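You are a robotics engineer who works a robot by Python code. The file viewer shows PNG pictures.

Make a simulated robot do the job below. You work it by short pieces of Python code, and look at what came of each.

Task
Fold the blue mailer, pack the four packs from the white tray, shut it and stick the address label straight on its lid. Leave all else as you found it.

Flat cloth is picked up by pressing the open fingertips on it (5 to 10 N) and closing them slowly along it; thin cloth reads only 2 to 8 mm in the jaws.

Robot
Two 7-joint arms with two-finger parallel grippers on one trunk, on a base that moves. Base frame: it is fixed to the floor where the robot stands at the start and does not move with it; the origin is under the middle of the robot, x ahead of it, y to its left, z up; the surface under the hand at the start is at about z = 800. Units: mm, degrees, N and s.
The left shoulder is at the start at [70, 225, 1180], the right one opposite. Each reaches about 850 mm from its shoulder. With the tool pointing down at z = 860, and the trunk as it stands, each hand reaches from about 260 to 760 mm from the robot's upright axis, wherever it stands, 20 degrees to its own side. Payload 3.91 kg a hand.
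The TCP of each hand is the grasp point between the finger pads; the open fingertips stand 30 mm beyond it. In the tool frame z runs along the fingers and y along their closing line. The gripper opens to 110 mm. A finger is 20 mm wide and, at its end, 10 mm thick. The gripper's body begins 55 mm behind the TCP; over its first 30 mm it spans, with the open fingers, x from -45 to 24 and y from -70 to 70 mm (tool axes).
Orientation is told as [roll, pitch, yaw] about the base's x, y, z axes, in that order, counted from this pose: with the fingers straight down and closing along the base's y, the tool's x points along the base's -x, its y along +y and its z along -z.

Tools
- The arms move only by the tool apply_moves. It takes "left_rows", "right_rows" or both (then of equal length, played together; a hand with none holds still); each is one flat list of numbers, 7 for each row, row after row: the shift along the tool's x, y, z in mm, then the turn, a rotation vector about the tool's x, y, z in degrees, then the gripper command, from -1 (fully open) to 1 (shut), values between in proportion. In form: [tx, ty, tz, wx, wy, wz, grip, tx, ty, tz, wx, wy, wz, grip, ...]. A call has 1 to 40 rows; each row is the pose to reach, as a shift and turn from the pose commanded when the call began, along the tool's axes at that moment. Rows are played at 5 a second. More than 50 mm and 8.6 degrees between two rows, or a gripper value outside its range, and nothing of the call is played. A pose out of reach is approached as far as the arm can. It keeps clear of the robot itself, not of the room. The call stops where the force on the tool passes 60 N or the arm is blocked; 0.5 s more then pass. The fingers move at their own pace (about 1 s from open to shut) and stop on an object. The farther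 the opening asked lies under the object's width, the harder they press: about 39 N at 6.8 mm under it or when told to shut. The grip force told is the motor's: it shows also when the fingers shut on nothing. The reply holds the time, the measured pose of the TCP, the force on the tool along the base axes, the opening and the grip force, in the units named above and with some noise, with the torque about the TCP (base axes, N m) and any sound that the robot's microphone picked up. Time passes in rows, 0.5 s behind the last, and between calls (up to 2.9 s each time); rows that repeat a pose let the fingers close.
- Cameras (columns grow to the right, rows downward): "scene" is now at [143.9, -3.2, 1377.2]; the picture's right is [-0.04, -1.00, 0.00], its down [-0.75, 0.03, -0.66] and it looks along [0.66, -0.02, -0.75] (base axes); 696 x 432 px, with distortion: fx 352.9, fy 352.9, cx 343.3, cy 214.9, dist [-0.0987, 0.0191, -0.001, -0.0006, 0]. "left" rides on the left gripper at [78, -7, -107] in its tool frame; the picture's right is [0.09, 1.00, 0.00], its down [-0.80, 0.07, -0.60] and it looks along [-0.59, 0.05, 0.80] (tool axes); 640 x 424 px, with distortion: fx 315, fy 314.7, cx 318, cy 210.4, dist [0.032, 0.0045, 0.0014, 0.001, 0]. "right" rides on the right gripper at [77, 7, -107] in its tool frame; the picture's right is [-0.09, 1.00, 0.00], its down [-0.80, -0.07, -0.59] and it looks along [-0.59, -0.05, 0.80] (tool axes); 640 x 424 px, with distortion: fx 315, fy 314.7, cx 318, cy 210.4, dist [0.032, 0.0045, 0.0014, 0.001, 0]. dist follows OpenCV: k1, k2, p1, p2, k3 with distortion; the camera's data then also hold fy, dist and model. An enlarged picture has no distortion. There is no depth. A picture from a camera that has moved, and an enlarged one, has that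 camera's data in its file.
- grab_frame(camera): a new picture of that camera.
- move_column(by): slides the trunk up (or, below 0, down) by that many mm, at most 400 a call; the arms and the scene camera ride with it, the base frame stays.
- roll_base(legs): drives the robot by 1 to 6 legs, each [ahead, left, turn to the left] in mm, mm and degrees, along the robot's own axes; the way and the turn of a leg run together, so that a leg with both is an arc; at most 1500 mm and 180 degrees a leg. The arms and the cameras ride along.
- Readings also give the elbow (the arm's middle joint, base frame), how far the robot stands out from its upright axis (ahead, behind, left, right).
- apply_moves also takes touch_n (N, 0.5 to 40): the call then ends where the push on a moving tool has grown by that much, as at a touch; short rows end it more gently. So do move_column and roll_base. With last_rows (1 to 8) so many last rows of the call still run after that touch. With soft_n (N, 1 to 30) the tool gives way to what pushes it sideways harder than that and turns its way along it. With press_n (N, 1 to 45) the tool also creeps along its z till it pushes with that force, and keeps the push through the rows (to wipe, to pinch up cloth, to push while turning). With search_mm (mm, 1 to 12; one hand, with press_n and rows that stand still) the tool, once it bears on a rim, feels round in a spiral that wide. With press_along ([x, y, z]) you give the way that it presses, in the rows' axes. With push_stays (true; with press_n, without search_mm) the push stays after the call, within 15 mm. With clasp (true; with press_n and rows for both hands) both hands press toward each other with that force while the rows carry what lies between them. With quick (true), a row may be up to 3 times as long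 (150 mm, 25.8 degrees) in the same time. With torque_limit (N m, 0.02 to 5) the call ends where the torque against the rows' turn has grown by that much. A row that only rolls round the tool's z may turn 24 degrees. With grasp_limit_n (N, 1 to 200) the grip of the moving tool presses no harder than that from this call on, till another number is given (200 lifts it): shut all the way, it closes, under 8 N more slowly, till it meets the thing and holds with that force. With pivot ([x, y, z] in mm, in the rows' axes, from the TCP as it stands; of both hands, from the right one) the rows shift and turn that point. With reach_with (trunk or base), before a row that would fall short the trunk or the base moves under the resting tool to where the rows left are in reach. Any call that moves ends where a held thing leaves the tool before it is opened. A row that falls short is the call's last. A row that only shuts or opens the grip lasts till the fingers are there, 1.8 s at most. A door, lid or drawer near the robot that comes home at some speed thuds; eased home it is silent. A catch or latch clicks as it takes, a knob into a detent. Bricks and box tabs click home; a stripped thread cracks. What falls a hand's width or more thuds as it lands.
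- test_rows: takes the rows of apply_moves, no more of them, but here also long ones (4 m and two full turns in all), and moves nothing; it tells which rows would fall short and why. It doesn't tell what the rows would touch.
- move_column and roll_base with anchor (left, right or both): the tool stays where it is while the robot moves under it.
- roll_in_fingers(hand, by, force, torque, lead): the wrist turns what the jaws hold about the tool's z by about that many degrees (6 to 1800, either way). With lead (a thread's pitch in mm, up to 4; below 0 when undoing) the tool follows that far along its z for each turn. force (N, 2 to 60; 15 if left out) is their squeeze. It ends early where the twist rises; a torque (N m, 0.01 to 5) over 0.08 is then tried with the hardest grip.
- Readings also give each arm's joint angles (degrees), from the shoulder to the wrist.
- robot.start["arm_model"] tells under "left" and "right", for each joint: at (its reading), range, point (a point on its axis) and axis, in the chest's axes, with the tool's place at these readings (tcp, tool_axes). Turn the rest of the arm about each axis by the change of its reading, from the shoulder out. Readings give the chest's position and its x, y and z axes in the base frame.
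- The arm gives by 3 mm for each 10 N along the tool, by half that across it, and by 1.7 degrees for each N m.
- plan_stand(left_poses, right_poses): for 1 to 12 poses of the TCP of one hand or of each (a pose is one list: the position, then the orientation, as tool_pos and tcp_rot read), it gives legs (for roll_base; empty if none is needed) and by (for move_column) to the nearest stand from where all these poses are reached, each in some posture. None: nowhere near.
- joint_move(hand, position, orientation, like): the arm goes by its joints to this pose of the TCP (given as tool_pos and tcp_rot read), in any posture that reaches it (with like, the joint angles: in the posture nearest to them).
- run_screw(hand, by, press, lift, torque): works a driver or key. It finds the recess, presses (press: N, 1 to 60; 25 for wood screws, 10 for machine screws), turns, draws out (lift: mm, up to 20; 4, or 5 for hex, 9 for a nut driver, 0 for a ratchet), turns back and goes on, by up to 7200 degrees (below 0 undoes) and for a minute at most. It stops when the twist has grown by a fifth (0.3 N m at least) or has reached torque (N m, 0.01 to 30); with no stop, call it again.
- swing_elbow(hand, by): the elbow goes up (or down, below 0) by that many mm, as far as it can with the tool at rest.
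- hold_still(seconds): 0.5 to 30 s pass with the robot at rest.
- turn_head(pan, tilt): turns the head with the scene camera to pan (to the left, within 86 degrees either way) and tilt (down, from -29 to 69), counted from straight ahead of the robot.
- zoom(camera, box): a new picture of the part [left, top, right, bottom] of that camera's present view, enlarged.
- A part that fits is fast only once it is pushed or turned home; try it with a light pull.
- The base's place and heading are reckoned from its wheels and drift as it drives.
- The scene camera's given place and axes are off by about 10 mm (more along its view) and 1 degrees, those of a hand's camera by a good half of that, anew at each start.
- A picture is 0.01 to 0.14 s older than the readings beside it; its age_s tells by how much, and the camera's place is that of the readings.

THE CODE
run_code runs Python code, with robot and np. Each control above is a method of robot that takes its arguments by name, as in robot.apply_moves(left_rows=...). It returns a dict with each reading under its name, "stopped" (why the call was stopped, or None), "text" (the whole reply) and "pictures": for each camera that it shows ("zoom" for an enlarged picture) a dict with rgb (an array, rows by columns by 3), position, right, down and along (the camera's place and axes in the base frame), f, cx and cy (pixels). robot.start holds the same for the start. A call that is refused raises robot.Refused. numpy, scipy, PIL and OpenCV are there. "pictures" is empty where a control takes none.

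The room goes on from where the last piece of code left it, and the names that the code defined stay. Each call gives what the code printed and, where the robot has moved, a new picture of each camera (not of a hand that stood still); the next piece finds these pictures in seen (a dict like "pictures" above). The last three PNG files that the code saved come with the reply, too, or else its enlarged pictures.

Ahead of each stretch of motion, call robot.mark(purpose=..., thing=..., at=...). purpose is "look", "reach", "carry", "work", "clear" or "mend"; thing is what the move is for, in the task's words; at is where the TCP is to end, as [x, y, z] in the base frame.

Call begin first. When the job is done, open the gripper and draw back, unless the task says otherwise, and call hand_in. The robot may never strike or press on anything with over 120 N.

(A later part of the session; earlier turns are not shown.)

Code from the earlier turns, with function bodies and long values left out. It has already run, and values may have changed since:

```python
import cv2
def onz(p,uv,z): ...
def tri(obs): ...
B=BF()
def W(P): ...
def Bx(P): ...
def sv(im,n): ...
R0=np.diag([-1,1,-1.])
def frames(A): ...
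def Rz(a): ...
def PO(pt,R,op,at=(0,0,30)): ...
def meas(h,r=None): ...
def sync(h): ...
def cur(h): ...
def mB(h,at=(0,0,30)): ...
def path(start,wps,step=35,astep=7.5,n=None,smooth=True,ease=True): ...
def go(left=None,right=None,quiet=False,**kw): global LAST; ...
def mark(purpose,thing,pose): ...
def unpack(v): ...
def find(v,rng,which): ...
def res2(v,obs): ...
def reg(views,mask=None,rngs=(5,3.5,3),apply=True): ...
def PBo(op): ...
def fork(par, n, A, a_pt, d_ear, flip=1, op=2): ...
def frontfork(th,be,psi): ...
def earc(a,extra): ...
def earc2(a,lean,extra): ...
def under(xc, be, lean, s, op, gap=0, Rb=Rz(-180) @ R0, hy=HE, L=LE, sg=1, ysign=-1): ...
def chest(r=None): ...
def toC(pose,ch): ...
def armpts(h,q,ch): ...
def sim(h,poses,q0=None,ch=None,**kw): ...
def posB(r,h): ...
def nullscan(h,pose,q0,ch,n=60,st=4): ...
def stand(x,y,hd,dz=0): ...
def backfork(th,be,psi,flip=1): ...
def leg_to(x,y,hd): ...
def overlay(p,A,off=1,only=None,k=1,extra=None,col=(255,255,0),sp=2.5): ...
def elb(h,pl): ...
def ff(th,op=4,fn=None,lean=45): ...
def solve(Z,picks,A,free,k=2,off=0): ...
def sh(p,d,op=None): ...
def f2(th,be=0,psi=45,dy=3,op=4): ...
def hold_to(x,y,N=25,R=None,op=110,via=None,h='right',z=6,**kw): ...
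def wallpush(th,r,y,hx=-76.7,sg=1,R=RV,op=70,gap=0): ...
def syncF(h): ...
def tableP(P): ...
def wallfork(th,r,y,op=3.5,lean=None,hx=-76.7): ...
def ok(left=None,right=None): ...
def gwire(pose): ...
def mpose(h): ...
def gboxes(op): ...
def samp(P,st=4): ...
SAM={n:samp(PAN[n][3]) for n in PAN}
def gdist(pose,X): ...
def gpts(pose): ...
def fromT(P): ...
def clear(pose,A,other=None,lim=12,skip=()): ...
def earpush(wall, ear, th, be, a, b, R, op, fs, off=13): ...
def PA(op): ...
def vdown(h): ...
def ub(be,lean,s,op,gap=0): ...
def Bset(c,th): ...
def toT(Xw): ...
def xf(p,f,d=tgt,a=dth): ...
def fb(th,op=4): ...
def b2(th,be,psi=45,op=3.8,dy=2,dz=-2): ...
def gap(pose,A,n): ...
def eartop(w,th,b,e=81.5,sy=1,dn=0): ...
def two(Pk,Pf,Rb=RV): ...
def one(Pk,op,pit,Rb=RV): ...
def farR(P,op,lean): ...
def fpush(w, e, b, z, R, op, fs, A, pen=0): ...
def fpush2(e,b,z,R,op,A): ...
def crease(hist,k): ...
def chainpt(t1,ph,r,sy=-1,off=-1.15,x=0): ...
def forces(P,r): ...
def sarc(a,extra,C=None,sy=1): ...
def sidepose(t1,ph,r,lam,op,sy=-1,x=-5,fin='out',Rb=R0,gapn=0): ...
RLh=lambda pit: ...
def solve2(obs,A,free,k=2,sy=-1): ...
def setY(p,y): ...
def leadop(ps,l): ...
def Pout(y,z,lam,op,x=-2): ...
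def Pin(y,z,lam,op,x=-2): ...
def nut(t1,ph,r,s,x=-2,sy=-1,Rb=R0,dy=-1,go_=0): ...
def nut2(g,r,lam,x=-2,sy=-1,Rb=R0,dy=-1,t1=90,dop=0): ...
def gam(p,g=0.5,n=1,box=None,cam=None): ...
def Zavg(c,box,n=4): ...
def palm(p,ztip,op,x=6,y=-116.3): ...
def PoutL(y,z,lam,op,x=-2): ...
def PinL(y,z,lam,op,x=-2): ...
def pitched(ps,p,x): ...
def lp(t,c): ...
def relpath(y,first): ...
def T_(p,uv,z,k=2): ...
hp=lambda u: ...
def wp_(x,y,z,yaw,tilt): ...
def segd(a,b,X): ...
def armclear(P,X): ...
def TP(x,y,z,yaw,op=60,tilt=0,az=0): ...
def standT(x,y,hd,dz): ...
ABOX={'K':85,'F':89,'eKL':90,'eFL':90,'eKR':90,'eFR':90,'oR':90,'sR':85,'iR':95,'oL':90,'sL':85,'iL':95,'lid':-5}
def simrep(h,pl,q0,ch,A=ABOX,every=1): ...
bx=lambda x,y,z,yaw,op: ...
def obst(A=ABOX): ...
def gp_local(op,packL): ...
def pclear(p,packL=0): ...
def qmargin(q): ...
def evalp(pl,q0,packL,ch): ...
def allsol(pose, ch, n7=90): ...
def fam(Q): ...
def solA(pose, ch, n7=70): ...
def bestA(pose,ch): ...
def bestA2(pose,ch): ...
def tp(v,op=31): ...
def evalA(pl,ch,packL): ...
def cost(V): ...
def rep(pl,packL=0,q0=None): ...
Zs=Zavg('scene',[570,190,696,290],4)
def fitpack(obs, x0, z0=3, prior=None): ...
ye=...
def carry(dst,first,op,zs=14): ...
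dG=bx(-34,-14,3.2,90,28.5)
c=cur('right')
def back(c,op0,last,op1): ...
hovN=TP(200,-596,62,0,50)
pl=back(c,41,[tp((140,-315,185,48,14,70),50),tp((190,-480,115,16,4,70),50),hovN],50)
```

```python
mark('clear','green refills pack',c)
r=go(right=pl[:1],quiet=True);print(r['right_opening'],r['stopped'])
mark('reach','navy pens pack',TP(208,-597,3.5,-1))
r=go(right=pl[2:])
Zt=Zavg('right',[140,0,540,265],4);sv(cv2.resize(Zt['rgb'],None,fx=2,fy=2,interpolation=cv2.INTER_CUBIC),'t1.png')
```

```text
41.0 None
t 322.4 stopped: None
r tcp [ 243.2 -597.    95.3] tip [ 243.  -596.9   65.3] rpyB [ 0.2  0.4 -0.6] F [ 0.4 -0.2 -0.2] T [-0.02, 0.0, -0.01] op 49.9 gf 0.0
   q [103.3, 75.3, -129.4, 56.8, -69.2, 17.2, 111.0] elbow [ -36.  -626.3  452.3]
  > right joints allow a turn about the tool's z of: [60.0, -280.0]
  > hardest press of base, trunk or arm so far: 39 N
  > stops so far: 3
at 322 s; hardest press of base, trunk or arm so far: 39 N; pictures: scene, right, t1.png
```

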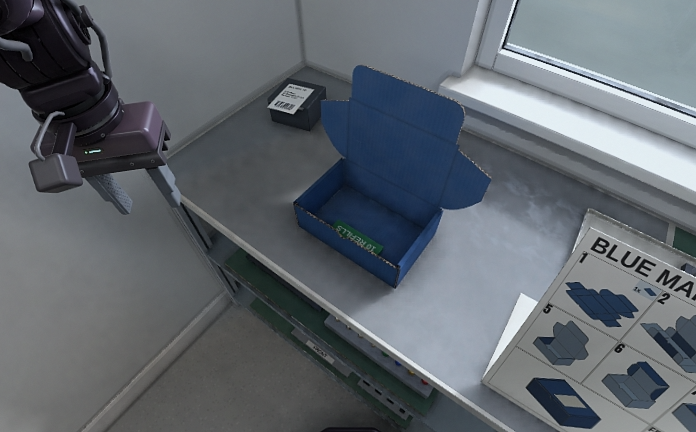

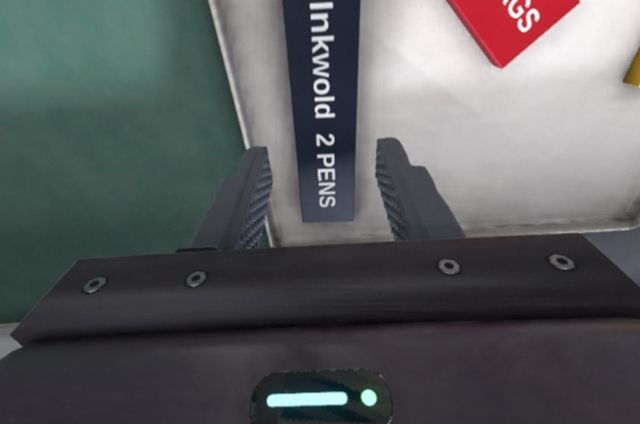

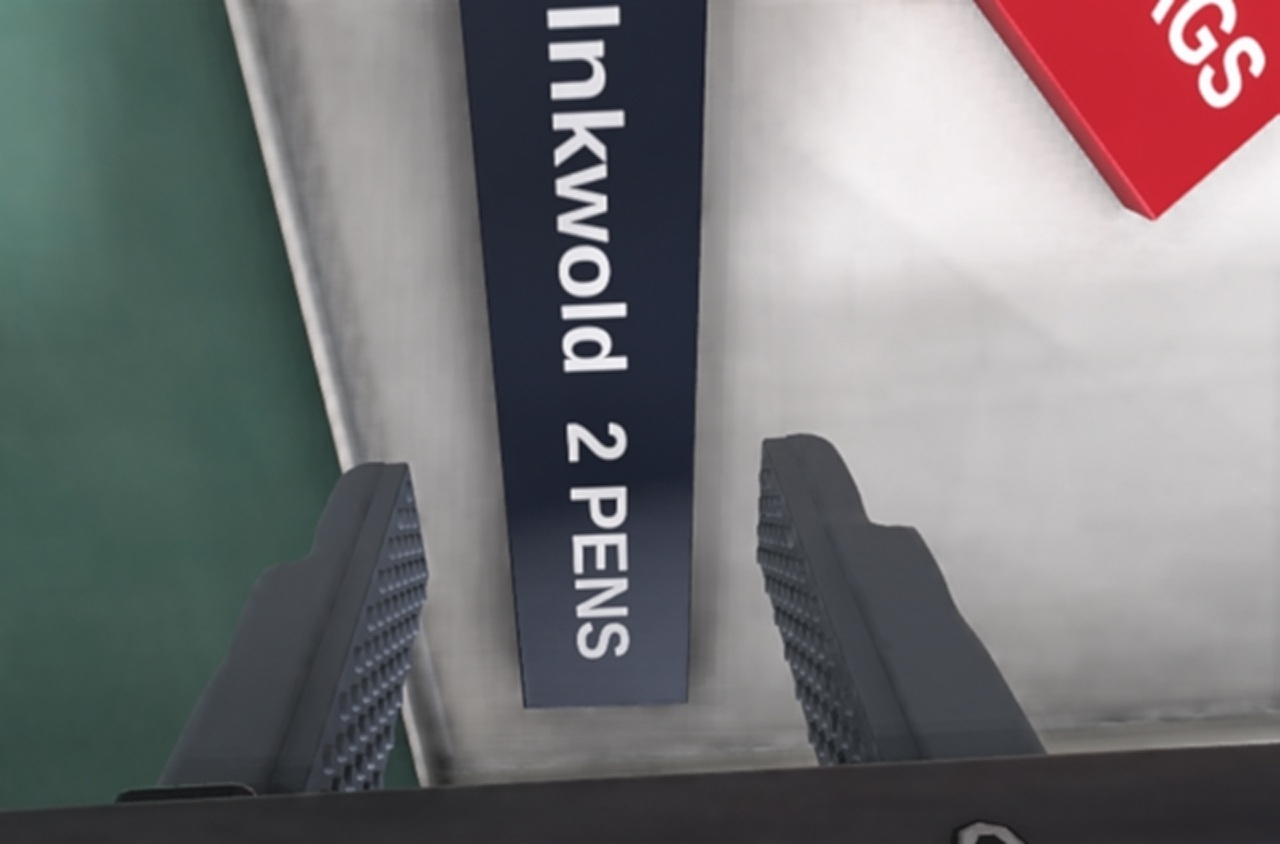

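```python
for z in(13,20):
    P=[T_(Zt,uv,z) for uv in[(524,708),(688,703),(460,0),(707,0),(603,660),(583,6)]]
    print(np.round(P,1).tolist(),'w',np.linalg.norm(P[0]-P[1]).round(1))
X,e=tri([(Zs,hp((1196,632))),(Zt,hp((688,703)))]);print(toT(X),e)
X,e=tri([(Zs,hp((1388,720))),(Zt,hp((524,708)))]);print(toT(X),e)
print('red',T_(Zt,(1153,220),13),T_(Zt,(1128,207),3),T_(Zt,(1279,113),13),T_(Zt,(995,0),13))
```

```text
[[276.1, -614.7, 13.0], [277.2, -575.8, 13.0], [135.3, -611.1, 13.0], [138.0, -572.5, 13.0], [263.4, -595.3, 13.0], [137.4, -591.9, 13.0]] w 38.9
[[270.7, -613.9, 20.0], [271.7, -576.4, 20.0], [135.1, -610.4, 20.0], [137.7, -573.2, 20.0], [258.4, -595.2, 20.0], [137.1, -591.9, 20.0]] w 37.5
[ 271.  -576.5   20.9] [0.028072113432199276, 0.028072113432240167]
[ 270.4 -613.7   20.8] [0.2867970239458475, 0.28679702394601053]
red [ 175.6 -494.3   13. ] [ 175.5 -494.3    3. ] [ 160.1 -478.    13. ] [ 141.1 -527.5   13. ]
at 322 s; hardest press of base, trunk or arm so far: 39 N; pictures: none, as the robot has not moved
```

```python
pN=TP(197.7,-593.5,8,-1.4,50)
pl=path(cur('right'),[sh(pN,(0,0,25)),pN],step=22);ok(right=pl)
mark('reach','navy pens pack',pN)
r=go(right=pl,quiet=True);print(r['stopped'],r['right_force'],toT(W(mB('right'))))
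if not r['stopped'] and np.linalg.norm(r['right_force'])<4:
    r=go(right=[sh(pN,(0,0,0),32)]*2);print(toT(W(mB('right'))))
```

```text
None [0.3, 0.3, 1.6] [ 199.  -591.9    9.9]
t 324.6 stopped: None
r tcp [ 240.3 -594.4   40.5] tip [ 240.3 -594.4   10.5] rpyB [ 0.  -0.1 -1.5] F [-0.6  0.3  0.1] T [-0.02, 0.03, 0.0] op 37.0 gf 26.5
   q [87.1, 72.6, -121.3, 53.6, -60.6, 18.6, 114.9] elbow [ -27.5 -612.6  428.1]
  > right joints allow a turn about the tool's z of: [60.0, -290.0]
  > hardest press of base, trunk or arm so far: 39 N
  > stops so far: 3
[ 199.2 -591.6   10.1]
at 325 s; hardest press of base, trunk or arm so far: 39 N; pictures: scene, right
```

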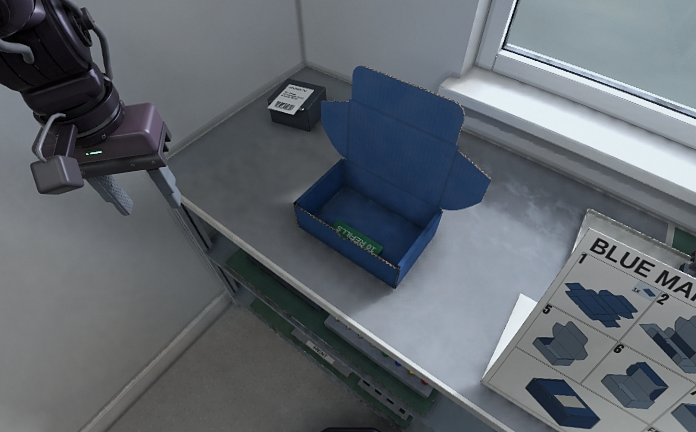

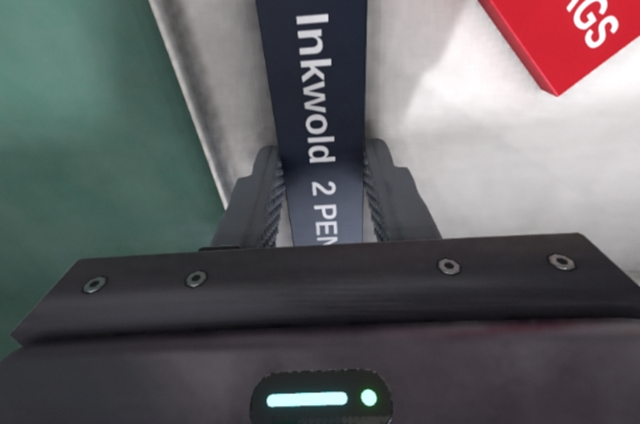

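```python
def carry2(dst,first,op,zs=12,dx=-14,lift=38):
    c=cur('right')
    return path(c,[sh(c,(0,2,lift),op)]+[tp(v,op) for v in first]+[tp((55,-230,248,68,18,70),op),tp((-74,-122,192,87,3,70),op),sh(dst,(dx,-3,110),op),sh(dst,(dx*.4,0,55),op),sh(dst,(0,0,zs),op)],step=42)
dN=bx(16,-2,9.8,90,32)
pl=carry2(dN,[(190,-480,110,18,5,70),(140,-315,185,52,15,70)],32)
rep(pl,140);ok(right=pl+[dN])
print([clear(p,ABOX,lim=25) for p in pl[-6:]+[dN,sh(dN,(0,0,0),43)]])
LIDX=np.concatenate([SAM[n]@frames(ABOX)[n][0].T+frames(ABOX)[n][1] for n in('lid','tuck','dR')])
o=sim('right',pl);print([round(armclear(x[3],LIDX)) for x in o[-10:]])
```

```text
n 26 margin [19, 16, 15, 14, 12, 13, 11, 14, 12, 16, 13, 15, 16, 17, 16, 17, 19, 21, 22, 22, 20, 21, 21, 20, 21, 23]
 arm 92.0 tool [80, 80, 80, 80, 80, 80, 80, 80, 78, 72, 68, 65, 56, 44, 39, 37, 68, 63, 60, 51, 40, 31, 24, 19, 14, 10]
 sim err 0.0 simarm 90.0 q end [  88.    1. -120.   52.  -65.   17.   93.] min margin 6.0
['', '', 'lid/body:23 tuck/body:25', 'lid/body:18', 'lid/body:13', 'base/f+:20 lid/body:9 tuck/wrist:22 table:22', 'base/f+:8 K/body:18 lid/body:8 tuck/wrist:22 table:10', 'base/f+:8 K/body:18 lid/body:8 tuck/wrist:22 table:10']
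[108, 98, 82, 67, 53, 42, 35, 28, 23, 19]
at 325 s; hardest press of base, trunk or arm so far: 39 N; pictures: scene
```

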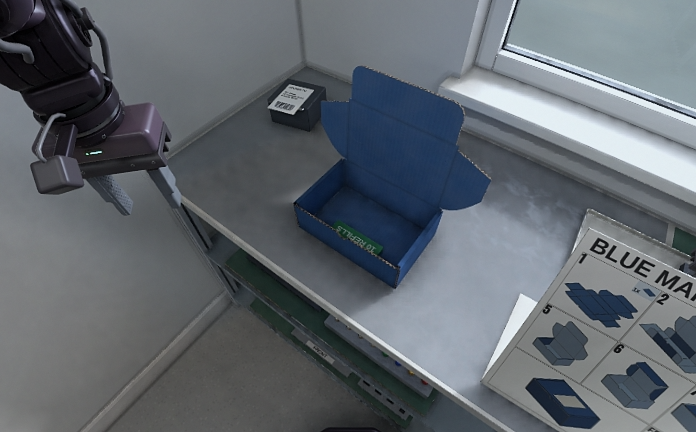

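```python
mark('carry','navy pens pack',dN)
r=go(right=pl)
```

```text
t 330.4 stopped: None
r tcp [16.   1.3 54.6] tip [16.   1.3 24.6] rpyB [ 0.   0.  90.1] F [ 0.6  0.2 -0.3] T [0.01, 0.0, 0.0] op 37.0 gf 24.2
   q [92.0, 0.6, -125.4, 56.2, -60.3, 20.4, 97.4] elbow [ -49.9 -261.6  442.4]
  > right joints allow a turn about the tool's z of: [90.0, -280.0]
  > hardest press of base, trunk or arm so far: 39 N
  > stops so far: 3
at 330 s; hardest press of base, trunk or arm so far: 39 N; pictures: scene, right
```

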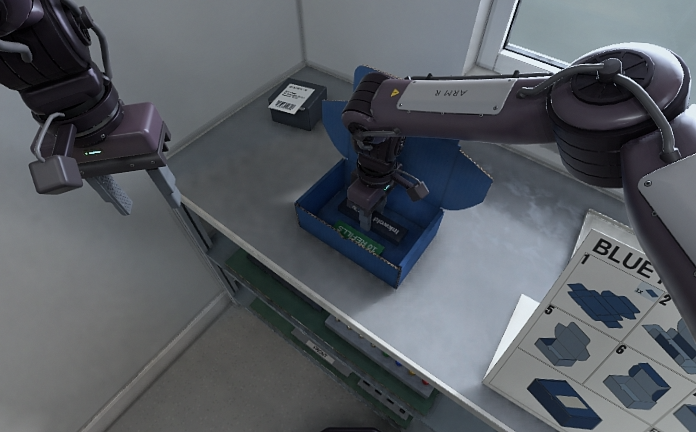

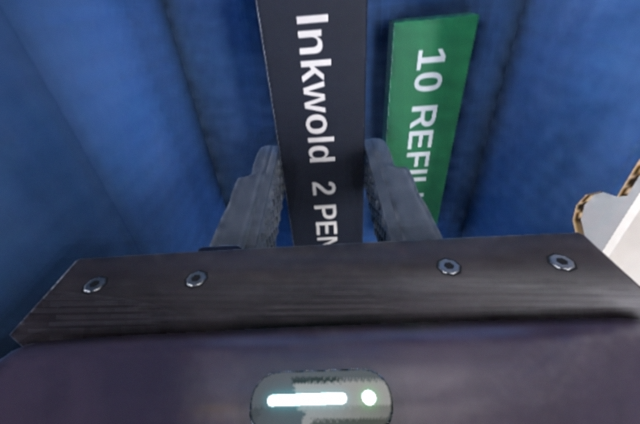

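```python
p=seen['right'];print([Bx(onz(p,uv,B.c[2]+12)[0]) for uv in[(392,22),(386,140),(479,14),(438,220)]])
sync('right');c=cur('right')
r=go(right=path(c,[sh(c,(0.7,0,-16))],n=3,ease=False),touch_n=3)
```

```text
[array([-19. , -59.6,  12. ]), array([-19. ,  -8.7,  12. ]), array([-53. , -58.9,  12. ]), array([-52.1,  45.5,  12. ])]
t 332.2 stopped: None
r tcp [15.8 -1.7 38.8] tip [15.8 -1.7  8.8] rpyB [ 0.   0.1 90.1] F [ 0.9 -0.6 -0.9] T [0.03, 0.01, -0.04] op 37.0 gf 23.6
   q [90.1, 0.4, -125.8, 54.9, -59.3, 19.7, 96.9] elbow [ -48.8 -259.8  432.9]
  > right joints allow a turn about the tool's z of: [100.0, -280.0]
  > hardest press of base, trunk or arm so far: 39 N
  > stops so far: 3
at 332 s; hardest press of base, trunk or arm so far: 39 N; pictures: scene, right
```

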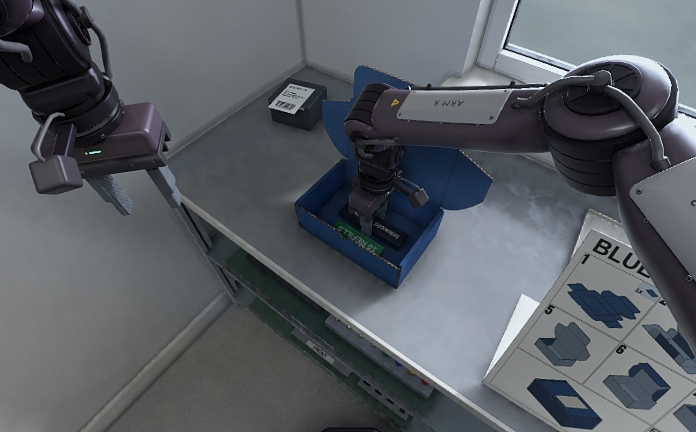

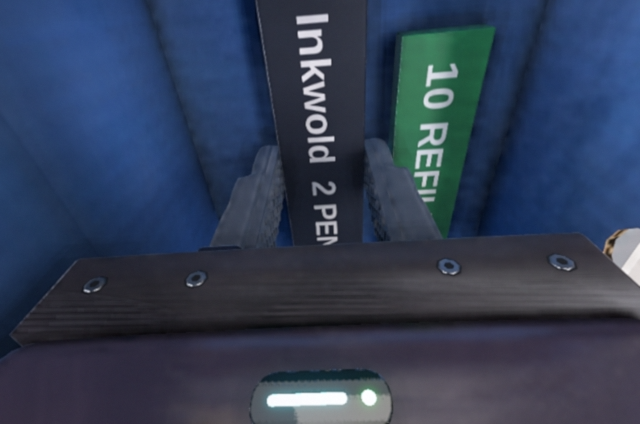

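```python
c=cur('right')
def back2(c,op0,last,op1,dx=-14):
    return path(sh(c,(0,0,0),op0),[sh(c,(-1,0,32),op0),sh(c,(dx,-3,100),op0),tp((-74,-122,190,85,3,70),op0+4),tp((52,-232,241,64,17,70),op1)]+last,step=44)
hovR=TP(134.5,-509,24,44.2,55)
pl=back2(c,43,[tp((138,-320,178,54,13,70),55),tp((138,-470,75,46,3,70),55),hovR],55)
rep(pl);ok(right=pl+[sh(hovR,(0,0,-21))])
mark('clear','navy pens pack',c)
r=go(right=[sh(c,(0,0,0),43)],quiet=True);print(r['right_opening'],r['stopped'])
mark('reach','red key tags pack',sh(hovR,(0,0,-21)))
r=go(right=pl)
Zt=Zavg('right',[170,0,470,200],4);sv(cv2.resize(Zt['rgb'],None,fx=2,fy=2,interpolation=cv2.INTER_CUBIC),'t1.png')
```

```text
n 24 margin [22, 21, 21, 20, 22, 21, 22, 21, 19, 19, 19, 16, 16, 15, 15, 13, 14, 13, 10, 11, 13, 14, 17, 19]
 arm 72.0 tool [10, 13, 20, 28, 37, 47, 56, 61, 64, 56, 52, 69, 69, 67, 69, 71, 67, 66, 64, 66, 72, 80, 80, 80]
 sim err 0.0 simarm 74.0 q end [ 104.   79. -133.   81.  -62.    7.   86.] min margin 9.0
43.2 None
t 338.7 stopped: None
r tcp [ 175.5 -515.7   54.9] tip [ 175.5 -515.8   24.9] rpyB [-0.1  0.1 43.8] F [ 0.5 -0.6  0.2] T [-0.01, -0.01, -0.02] op 53.9 gf 0.1
   q [103.6, 80.7, -129.9, 82.3, -64.0, 5.4, 85.2] elbow [ -52.7 -648.   444.1]
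  > right joints allow a turn about the tool's z of: [90.0, -260.0]
  > hardest press of base, trunk or arm so far: 39 N
  > stops so far: 3
at 339 s; hardest press of base, trunk or arm so far: 39 N; pictures: scene, right, t1.png
```

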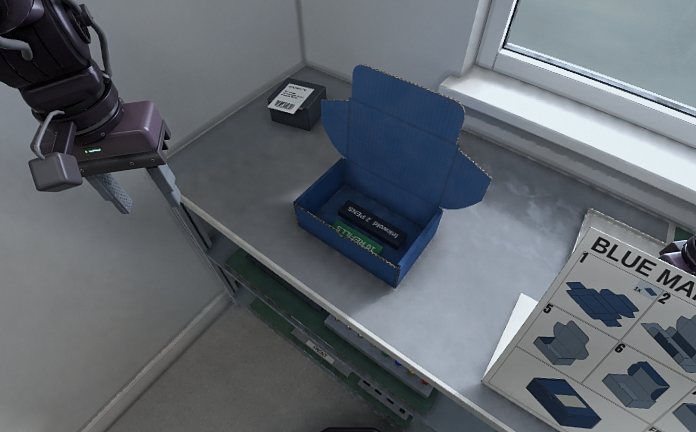

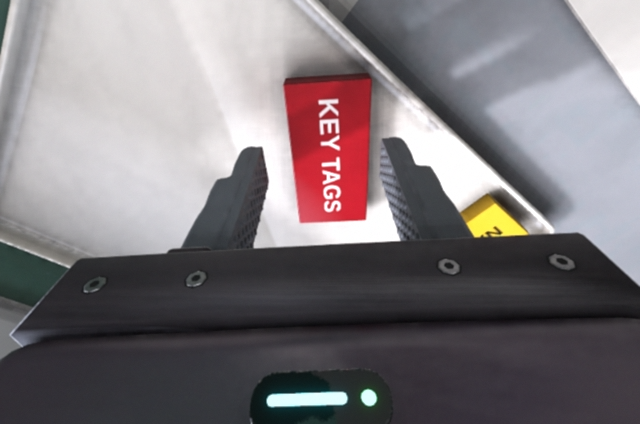

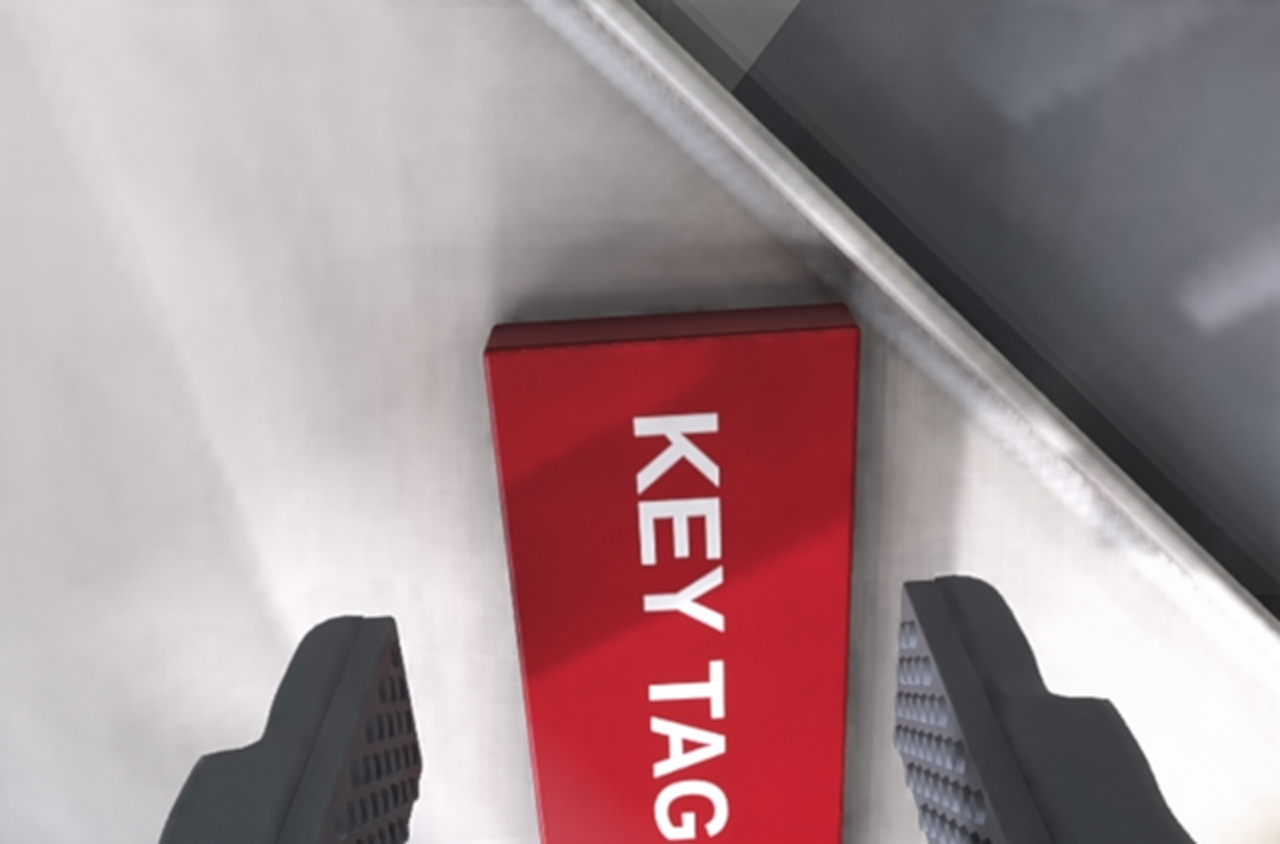

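```python
p=seen['right'];P=np.array([T_(Zt,(484,351),13),T_(Zt,(859,326),13),T_(p,(366,219),13,k=1),T_(p,(300,222),13,k=1)])
cR=P.mean(0);d=P[2]+P[3]-P[0]-P[1];yR=np.degrees(np.arctan2(d[1],d[0]));print(P,cR,yR,np.linalg.norm(P[0]-P[1]),np.linalg.norm(d)/2,toT(W(mB('right'))))
assert np.linalg.norm(cR[:2]-[134.5,-509])<6 and abs(yR-44.2)<3
sync('right');pR=TP(cR[0],cR[1],4.8,yR,55)
r=go(right=path(cur('right'),[pR],n=3),quiet=True);print(r['stopped'],r['right_force'],toT(W(mB('right'))))
if not r['stopped'] and np.linalg.norm(r['right_force'])<4:
    r=go(right=[sh(pR,(0,0,0),35)]*2);print(toT(W(mB('right'))))
```

```text
[[ 119.4 -551.    13. ]
 [  91.8 -522.4   13. ]
 [ 145.6 -468.    13. ]
 [ 172.6 -497.2   13. ]] [ 132.3 -509.6   13. ] 45.330312274812904 39.757319132467224 76.07499723405967 [ 133.7 -513.5   24.5]
None [0.7, 0.9, 0.1] [ 131.4 -508.4    3.6]
t 340.7 stopped: None
r tcp [ 173.3 -510.5   33.7] tip [ 173.2 -510.6    3.7] rpyB [ 0.1  0.2 45. ] F [-0.4 -0.4  0.3] T [0.03, -0.02, -0.02] op 39.2 gf 22.5
   q [94.7, 78.9, -124.2, 80.8, -60.8, 5.4, 85.2] elbow [ -43.8 -639.5  436.4]
  > right joints allow a turn about the tool's z of: [90.0, -260.0]
  > hardest press of base, trunk or arm so far: 39 N
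  > stops so far: 3
[ 131.4 -508.3    3.3]
at 341 s; hardest press of base, trunk or arm so far: 39 N; pictures: scene, right
```

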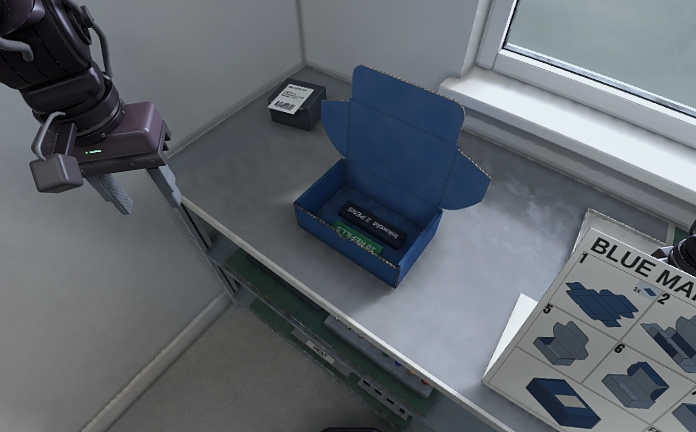

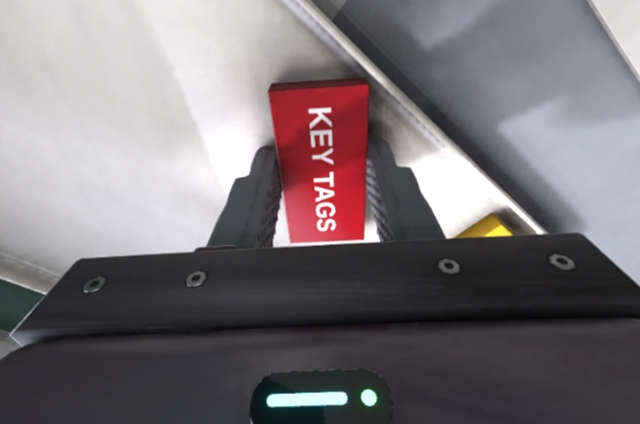

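```python
dR_=bx(14,0,21,90,35)
pl=carry2(dR_,[(140,-425,105,50,8,70),(132,-312,185,58,15,70)],35,zs=9)
rep(pl,100);ok(right=pl+[dR_])
mark('carry','red key tags pack',dR_)
r=go(right=pl)
```

```text
n 24 margin [19, 16, 14, 13, 12, 14, 15, 13, 15, 15, 16, 18, 15, 18, 19, 21, 21, 22, 20, 21, 20, 21, 21, 22]
 arm 76.0 tool [80, 80, 76, 72, 68, 66, 68, 68, 70, 69, 65, 60, 46, 46, 67, 63, 60, 51, 41, 32, 26, 20, 16, 12]
 sim err 0.0 simarm 74.0 q end [  89.    1. -120.   53.  -65.   17.   93.] min margin 6.0
t 346.6 stopped: None
r tcp [15.7  0.1 61.2] tip [15.7  0.2 31.2] rpyB [-0.  -0.3 89.9] F [-0.2  0.1  0.3] T [0.02, -0.05, 0.0] op 39.2 gf 22.8
   q [91.8, 1.4, -123.4, 56.3, -61.8, 19.1, 96.5] elbow [ -43.8 -266.7  441.8]
  > right joints allow a turn about the tool's z of: [90.0, -280.0]
  > hardest press of base, trunk or arm so far: 39 N
  > stops so far: 3
at 347 s; hardest press of base, trunk or arm so far: 39 N; pictures: scene, right
```

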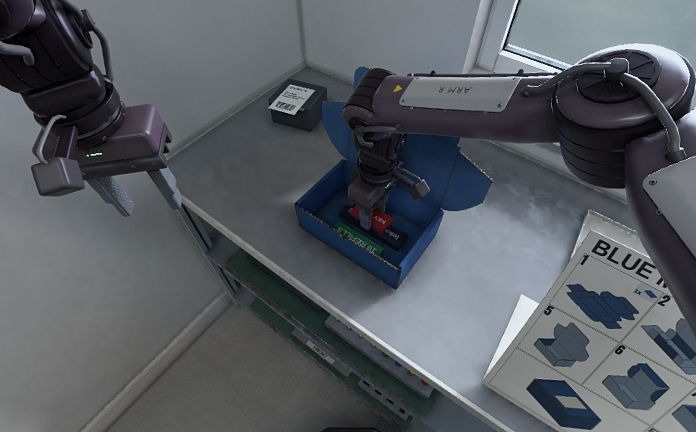

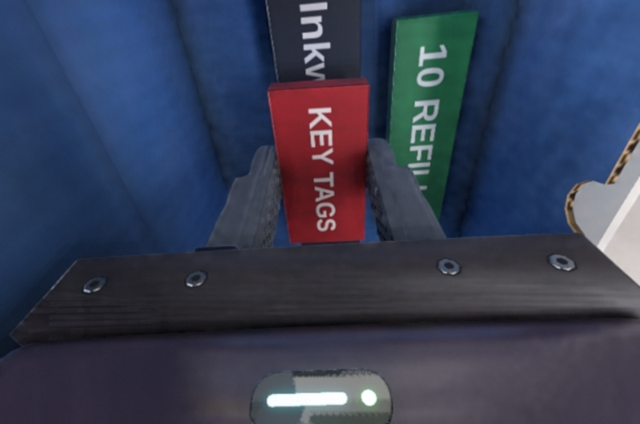

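```python
sync('right');c=cur('right')
r=go(right=path(c,[sh(c,(0,0,-11.3))],n=2,ease=False),touch_n=3)
c=cur('right')
hovY=TP(146,-405,26,2,50)
pl=path(sh(c,(0,0,0),47),[sh(c,(-1,0,32),47),sh(c,(-14,-3,90),47),tp((-74,-122,190,83,3,70),50),tp((52,-232,241,52,15,70),50),tp((135,-325,165,25,10,70),50),tp((146,-398,65,5,1,70),50),hovY],step=44)
rep(pl);ok(right=pl+[sh(hovY,(0,0,-21))])
```

```text
t 347.4 stopped: None
r tcp [15.7 -0.4 50.5] tip [15.7 -0.2 20.5] rpyB [ 0.  -0.2 89.9] F [ 0.2  0.3 -1. ] T [0.03, -0.02, -0.04] op 39.2 gf 22.9
   q [90.3, 0.8, -123.9, 54.8, -61.1, 18.8, 96.2] elbow [ -46.3 -261.9  434.9]
  > right joints allow a turn about the tool's z of: [90.0, -280.0]
  > hardest press of base, trunk or arm so far: 39 N
  > stops so far: 3
n 21 margin [21, 21, 21, 21, 21, 21, 21, 20, 20, 15, 15, 14, 13, 15, 15, 14, 14, 16, 18, 18, 20]
 arm 90.0 tool [12, 17, 26, 35, 45, 55, 61, 65, 57, 53, 66, 70, 68, 55, 47, 44, 48, 52, 65, 80, 80]
 sim err 0.0 simarm 86.0 q end [  95.   65. -123.   78.  -63.    8.  140.] min margin 6.0
at 347 s; hardest press of base, trunk or arm so far: 39 N; pictures: scene, right
```

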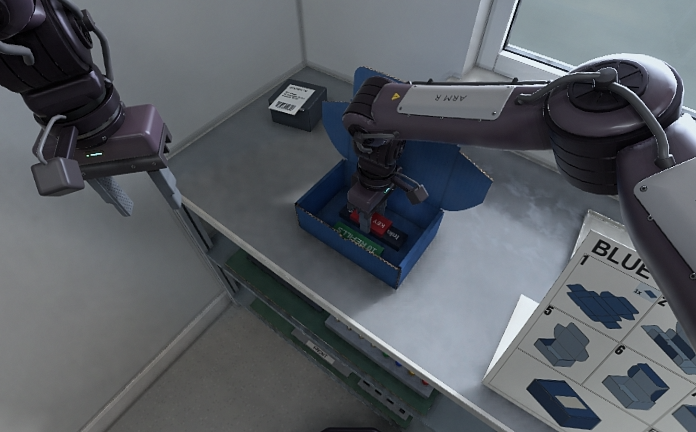

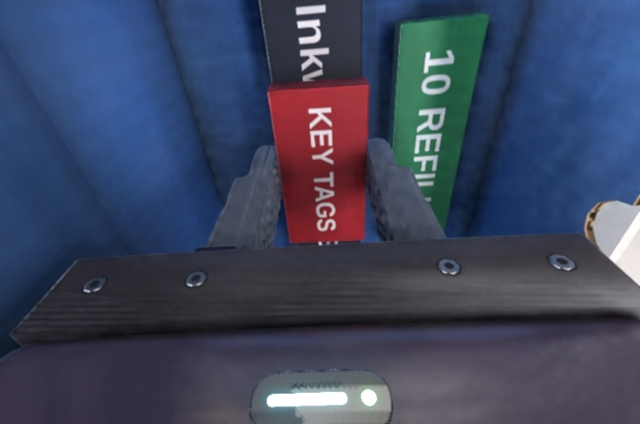

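```python
Z=Zavg('right',[230,20,410,140],5);sv(cv2.resize(gam(Z)['rgb'],None,fx=2,fy=2,interpolation=cv2.INTER_CUBIC),'t1.png')
Z2=Zavg('scene',[330,195,420,255],5);sv(cv2.resize(gam(Z2)['rgb'],None,fx=2,fy=2,interpolation=cv2.INTER_CUBIC),'t2.png')
```

```text
at 347 s; hardest press of base, trunk or arm so far: 39 N; pictures: t1.png, t2.png
```

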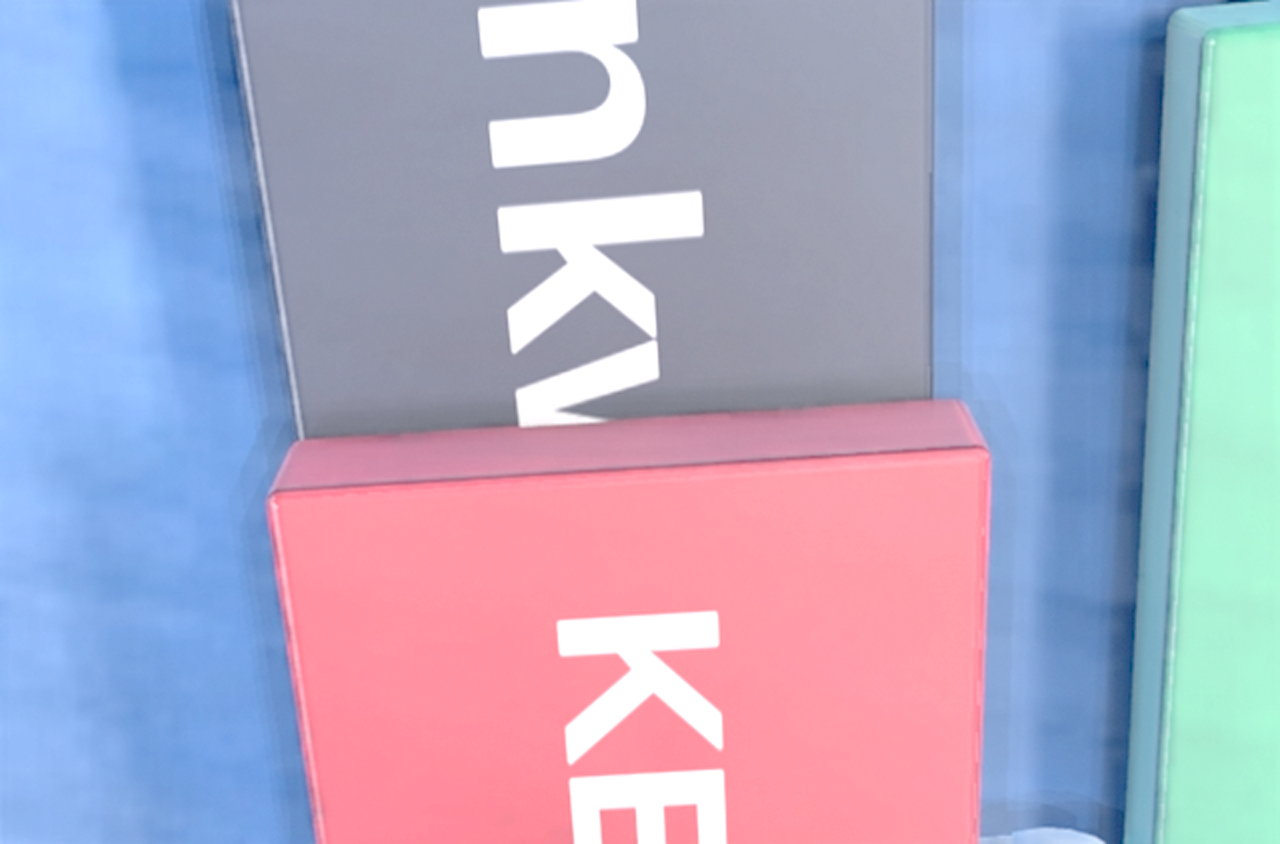

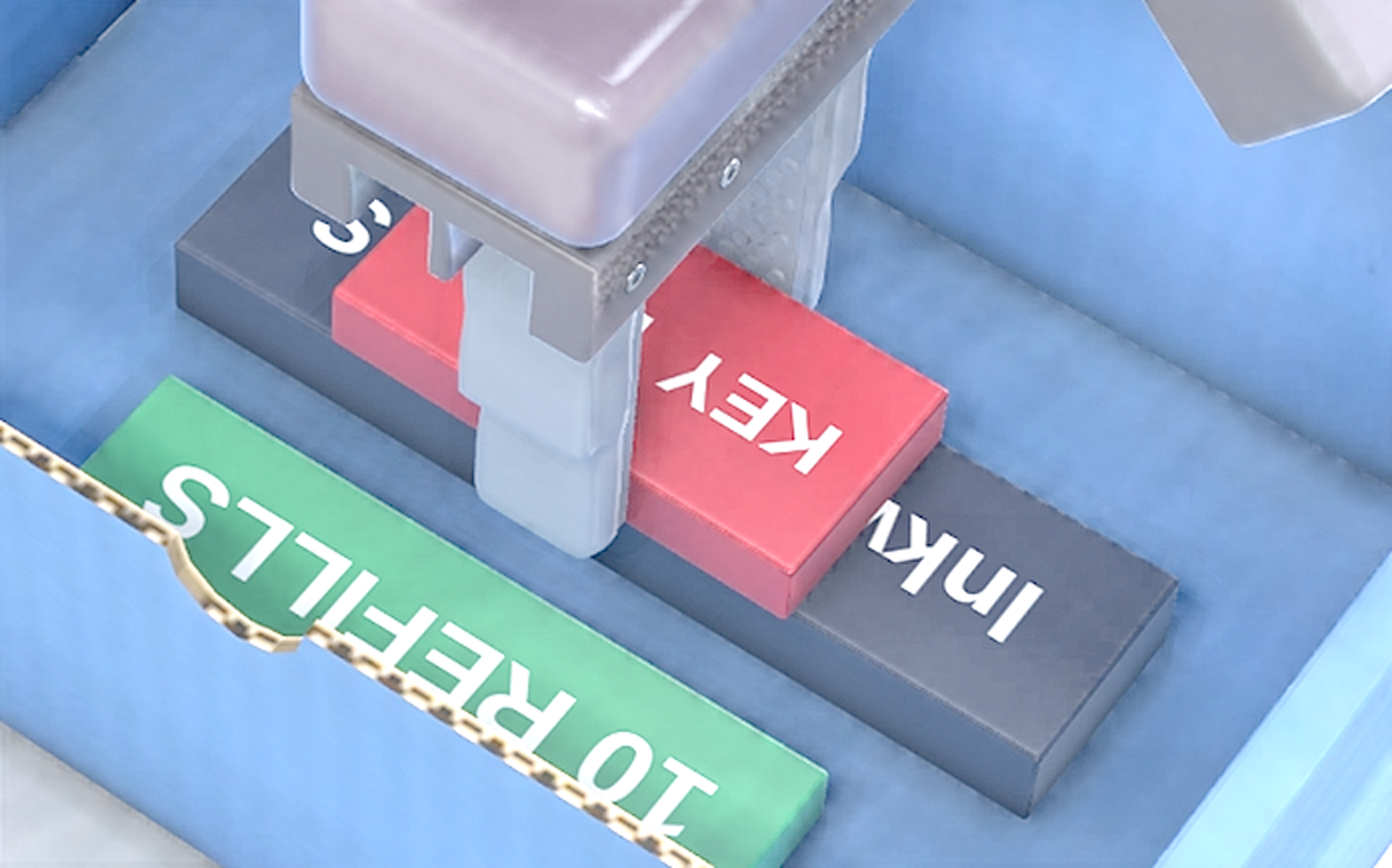

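```python
mark('clear','red key tags pack',c)
r=go(right=[sh(c,(0,0,0),47)],quiet=True);print(r['right_opening'],r['stopped'])
mark('reach','yellow nameplates pack',sh(hovY,(0,0,-21)))
r=go(right=pl)
Zt=Zavg('right',[140,0,520,250],5);sv(cv2.resize(Zt['rgb'],None,fx=2,fy=2,interpolation=cv2.INTER_CUBIC),'t1.png')
```

```text
46.8 None
t 353.4 stopped: None
r tcp [ 188.5 -407.5   56.6] tip [ 188.4 -407.6   26.6] rpyB [-0.3  0.2  1.5] F [ 0.5  0.3 -0.1] T [-0.03, -0.02, 0.01] op 49.7 gf 0.0
   q [95.8, 65.6, -122.0, 79.2, -64.2, 7.0, 140.1] elbow [  -7.9 -580.6  446.7]
  > right joints allow a turn about the tool's z of: [30.0, -320.0]
  > hardest press of base, trunk or arm so far: 39 N
  > stops so far: 3
at 353 s; hardest press of base, trunk or arm so far: 39 N; pictures: scene, right, t1.png
```

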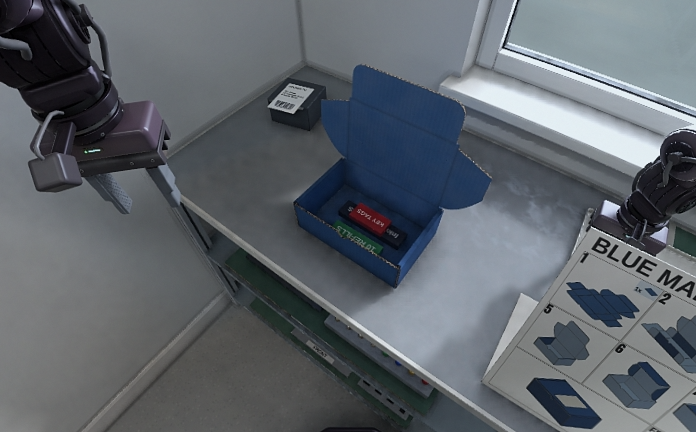

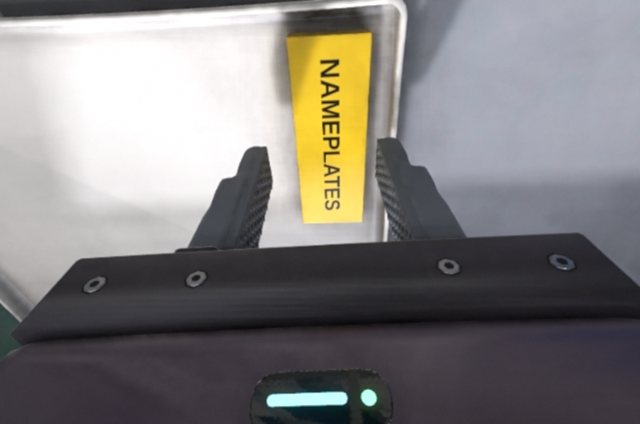

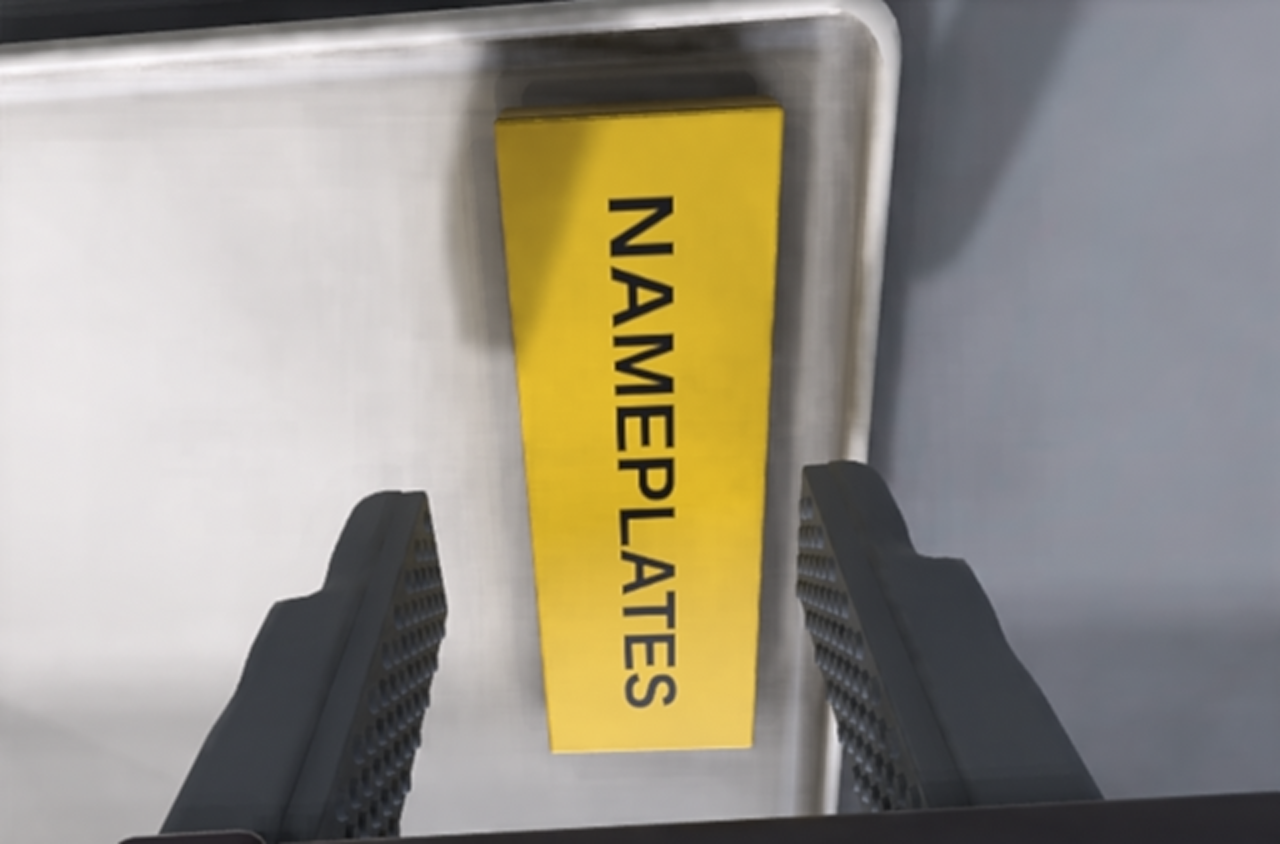

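```python
pm,Rm=meas('right')
def tl(p,uv,z,k=2): X=onz(p,(np.array(uv,float)+.5)/k-.5,801.1+z)[0];return (Rm.T@(X-pm)).round(1)
for z in(12,15):
    print(z,[tl(Zt,uv,z)[:2].tolist() for uv in[(496,121),(783,107),(751,747),(551,752),(767,450)]])
    print('  rim inner/outer',[tl(Zt,uv,z)[:2].tolist() for uv in[(850,450),(868,450),(822,810),(838,810),(875,100),(899,100)]])
print('foot',[tl(Zt,uv,3)[:2].tolist() for uv in[(800,450),(790,810),(815,100)]])
print('finger',tl(Zt,(804,466),26.3),tl(Zt,(427,492),26.3),tl(Zt,(865,465),26.3))
Z=Zavg('right',[340,80,430,230],6);sv(cv2.resize(Z['rgb'],None,fx=2,fy=2,interpolation=cv2.INTER_CUBIC),'t1.png')
print(ye)
```

```text
12 [[52.5, -12.1], [51.6, 23.6], [-49.1, 20.9], [-48.0, -14.9], [6.8, 22.6]]
  rim inner/outer [[6.0, 34.9], [5.9, 37.5], [-64.9, 34.4], [-65.1, 37.4], [51.6, 34.9], [51.4, 37.9]]
15 [[52.8, -11.8], [52.0, 23.2], [-46.7, 20.6], [-45.6, -14.6], [8.1, 22.2]]
  rim inner/outer [[7.3, 34.2], [7.2, 36.8], [-62.2, 33.7], [-62.4, 36.7], [52.0, 34.3], [51.8, 37.2]]
foot [[2.7, 28.9], [-72.6, 29.9], [50.9, 29.0]]
finger [10.3 25.8 29.8] [  9.9 -26.   30.1] [ 9.9 34.  29.8]
[ 143.2 -402.     1.8   99.    36.3   10.4]
at 353 s; hardest press of base, trunk or arm so far: 39 N; pictures: t1.png
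```

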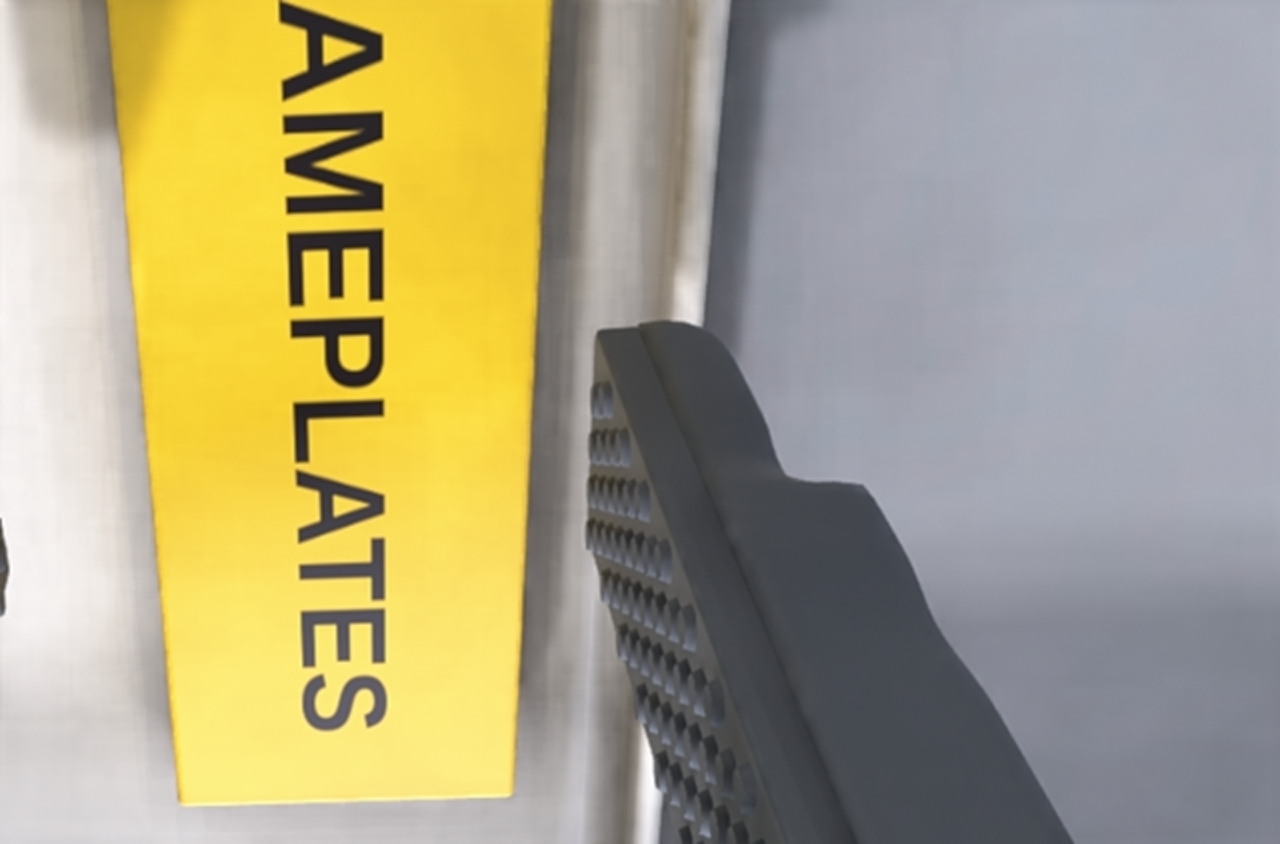

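```python
sync('right');c=cur('right');tip=c[0]+30*c[1][:,2]
R=Rz(0.0)@R0
pY=PO(tip+c[1]@np.array([2,-1.5,0])+[0,0,-19.6],Rz(0.2)@R0,50)
mark('reach','yellow nameplates pack',pY)
r=go(right=path(c,[sh(pY,(0,0,11)),pY],n=4,ease=False),touch_n=3);print(toT(W(mB('right'))))
```

```text
t 354.9 stopped: stopped in row 4 (right hand): the force on the tool changed by as much as was asked; the commanded pose now lies on the row's line, as far along as the tool got
r tcp [ 186.5 -406.1   43.3] tip [ 186.5 -406.1   13.3] rpyB [0.1 0.  0.1] F [-0.3  0.4  0.5] T [0.0, 0.0, 0.03] op 49.7 gf 0.1
   q [93.4, 65.3, -121.5, 78.7, -62.1, 6.6, 141.7] elbow [  -9.1 -578.4  442.9]
  > right joints allow a turn about the tool's z of: [30.0, -320.0]
  > hardest press of base, trunk or arm so far: 39 N
  > stops so far: 3
  > stopped in row 4 (right hand): the force on the tool changed by as much as was asked; the commanded pose now lies on the row's line, as far along as the tool got
[ 143.8 -403.7   12.9]
at 355 s; hardest press of base, trunk or arm so far: 39 N; pictures: scene, right
```

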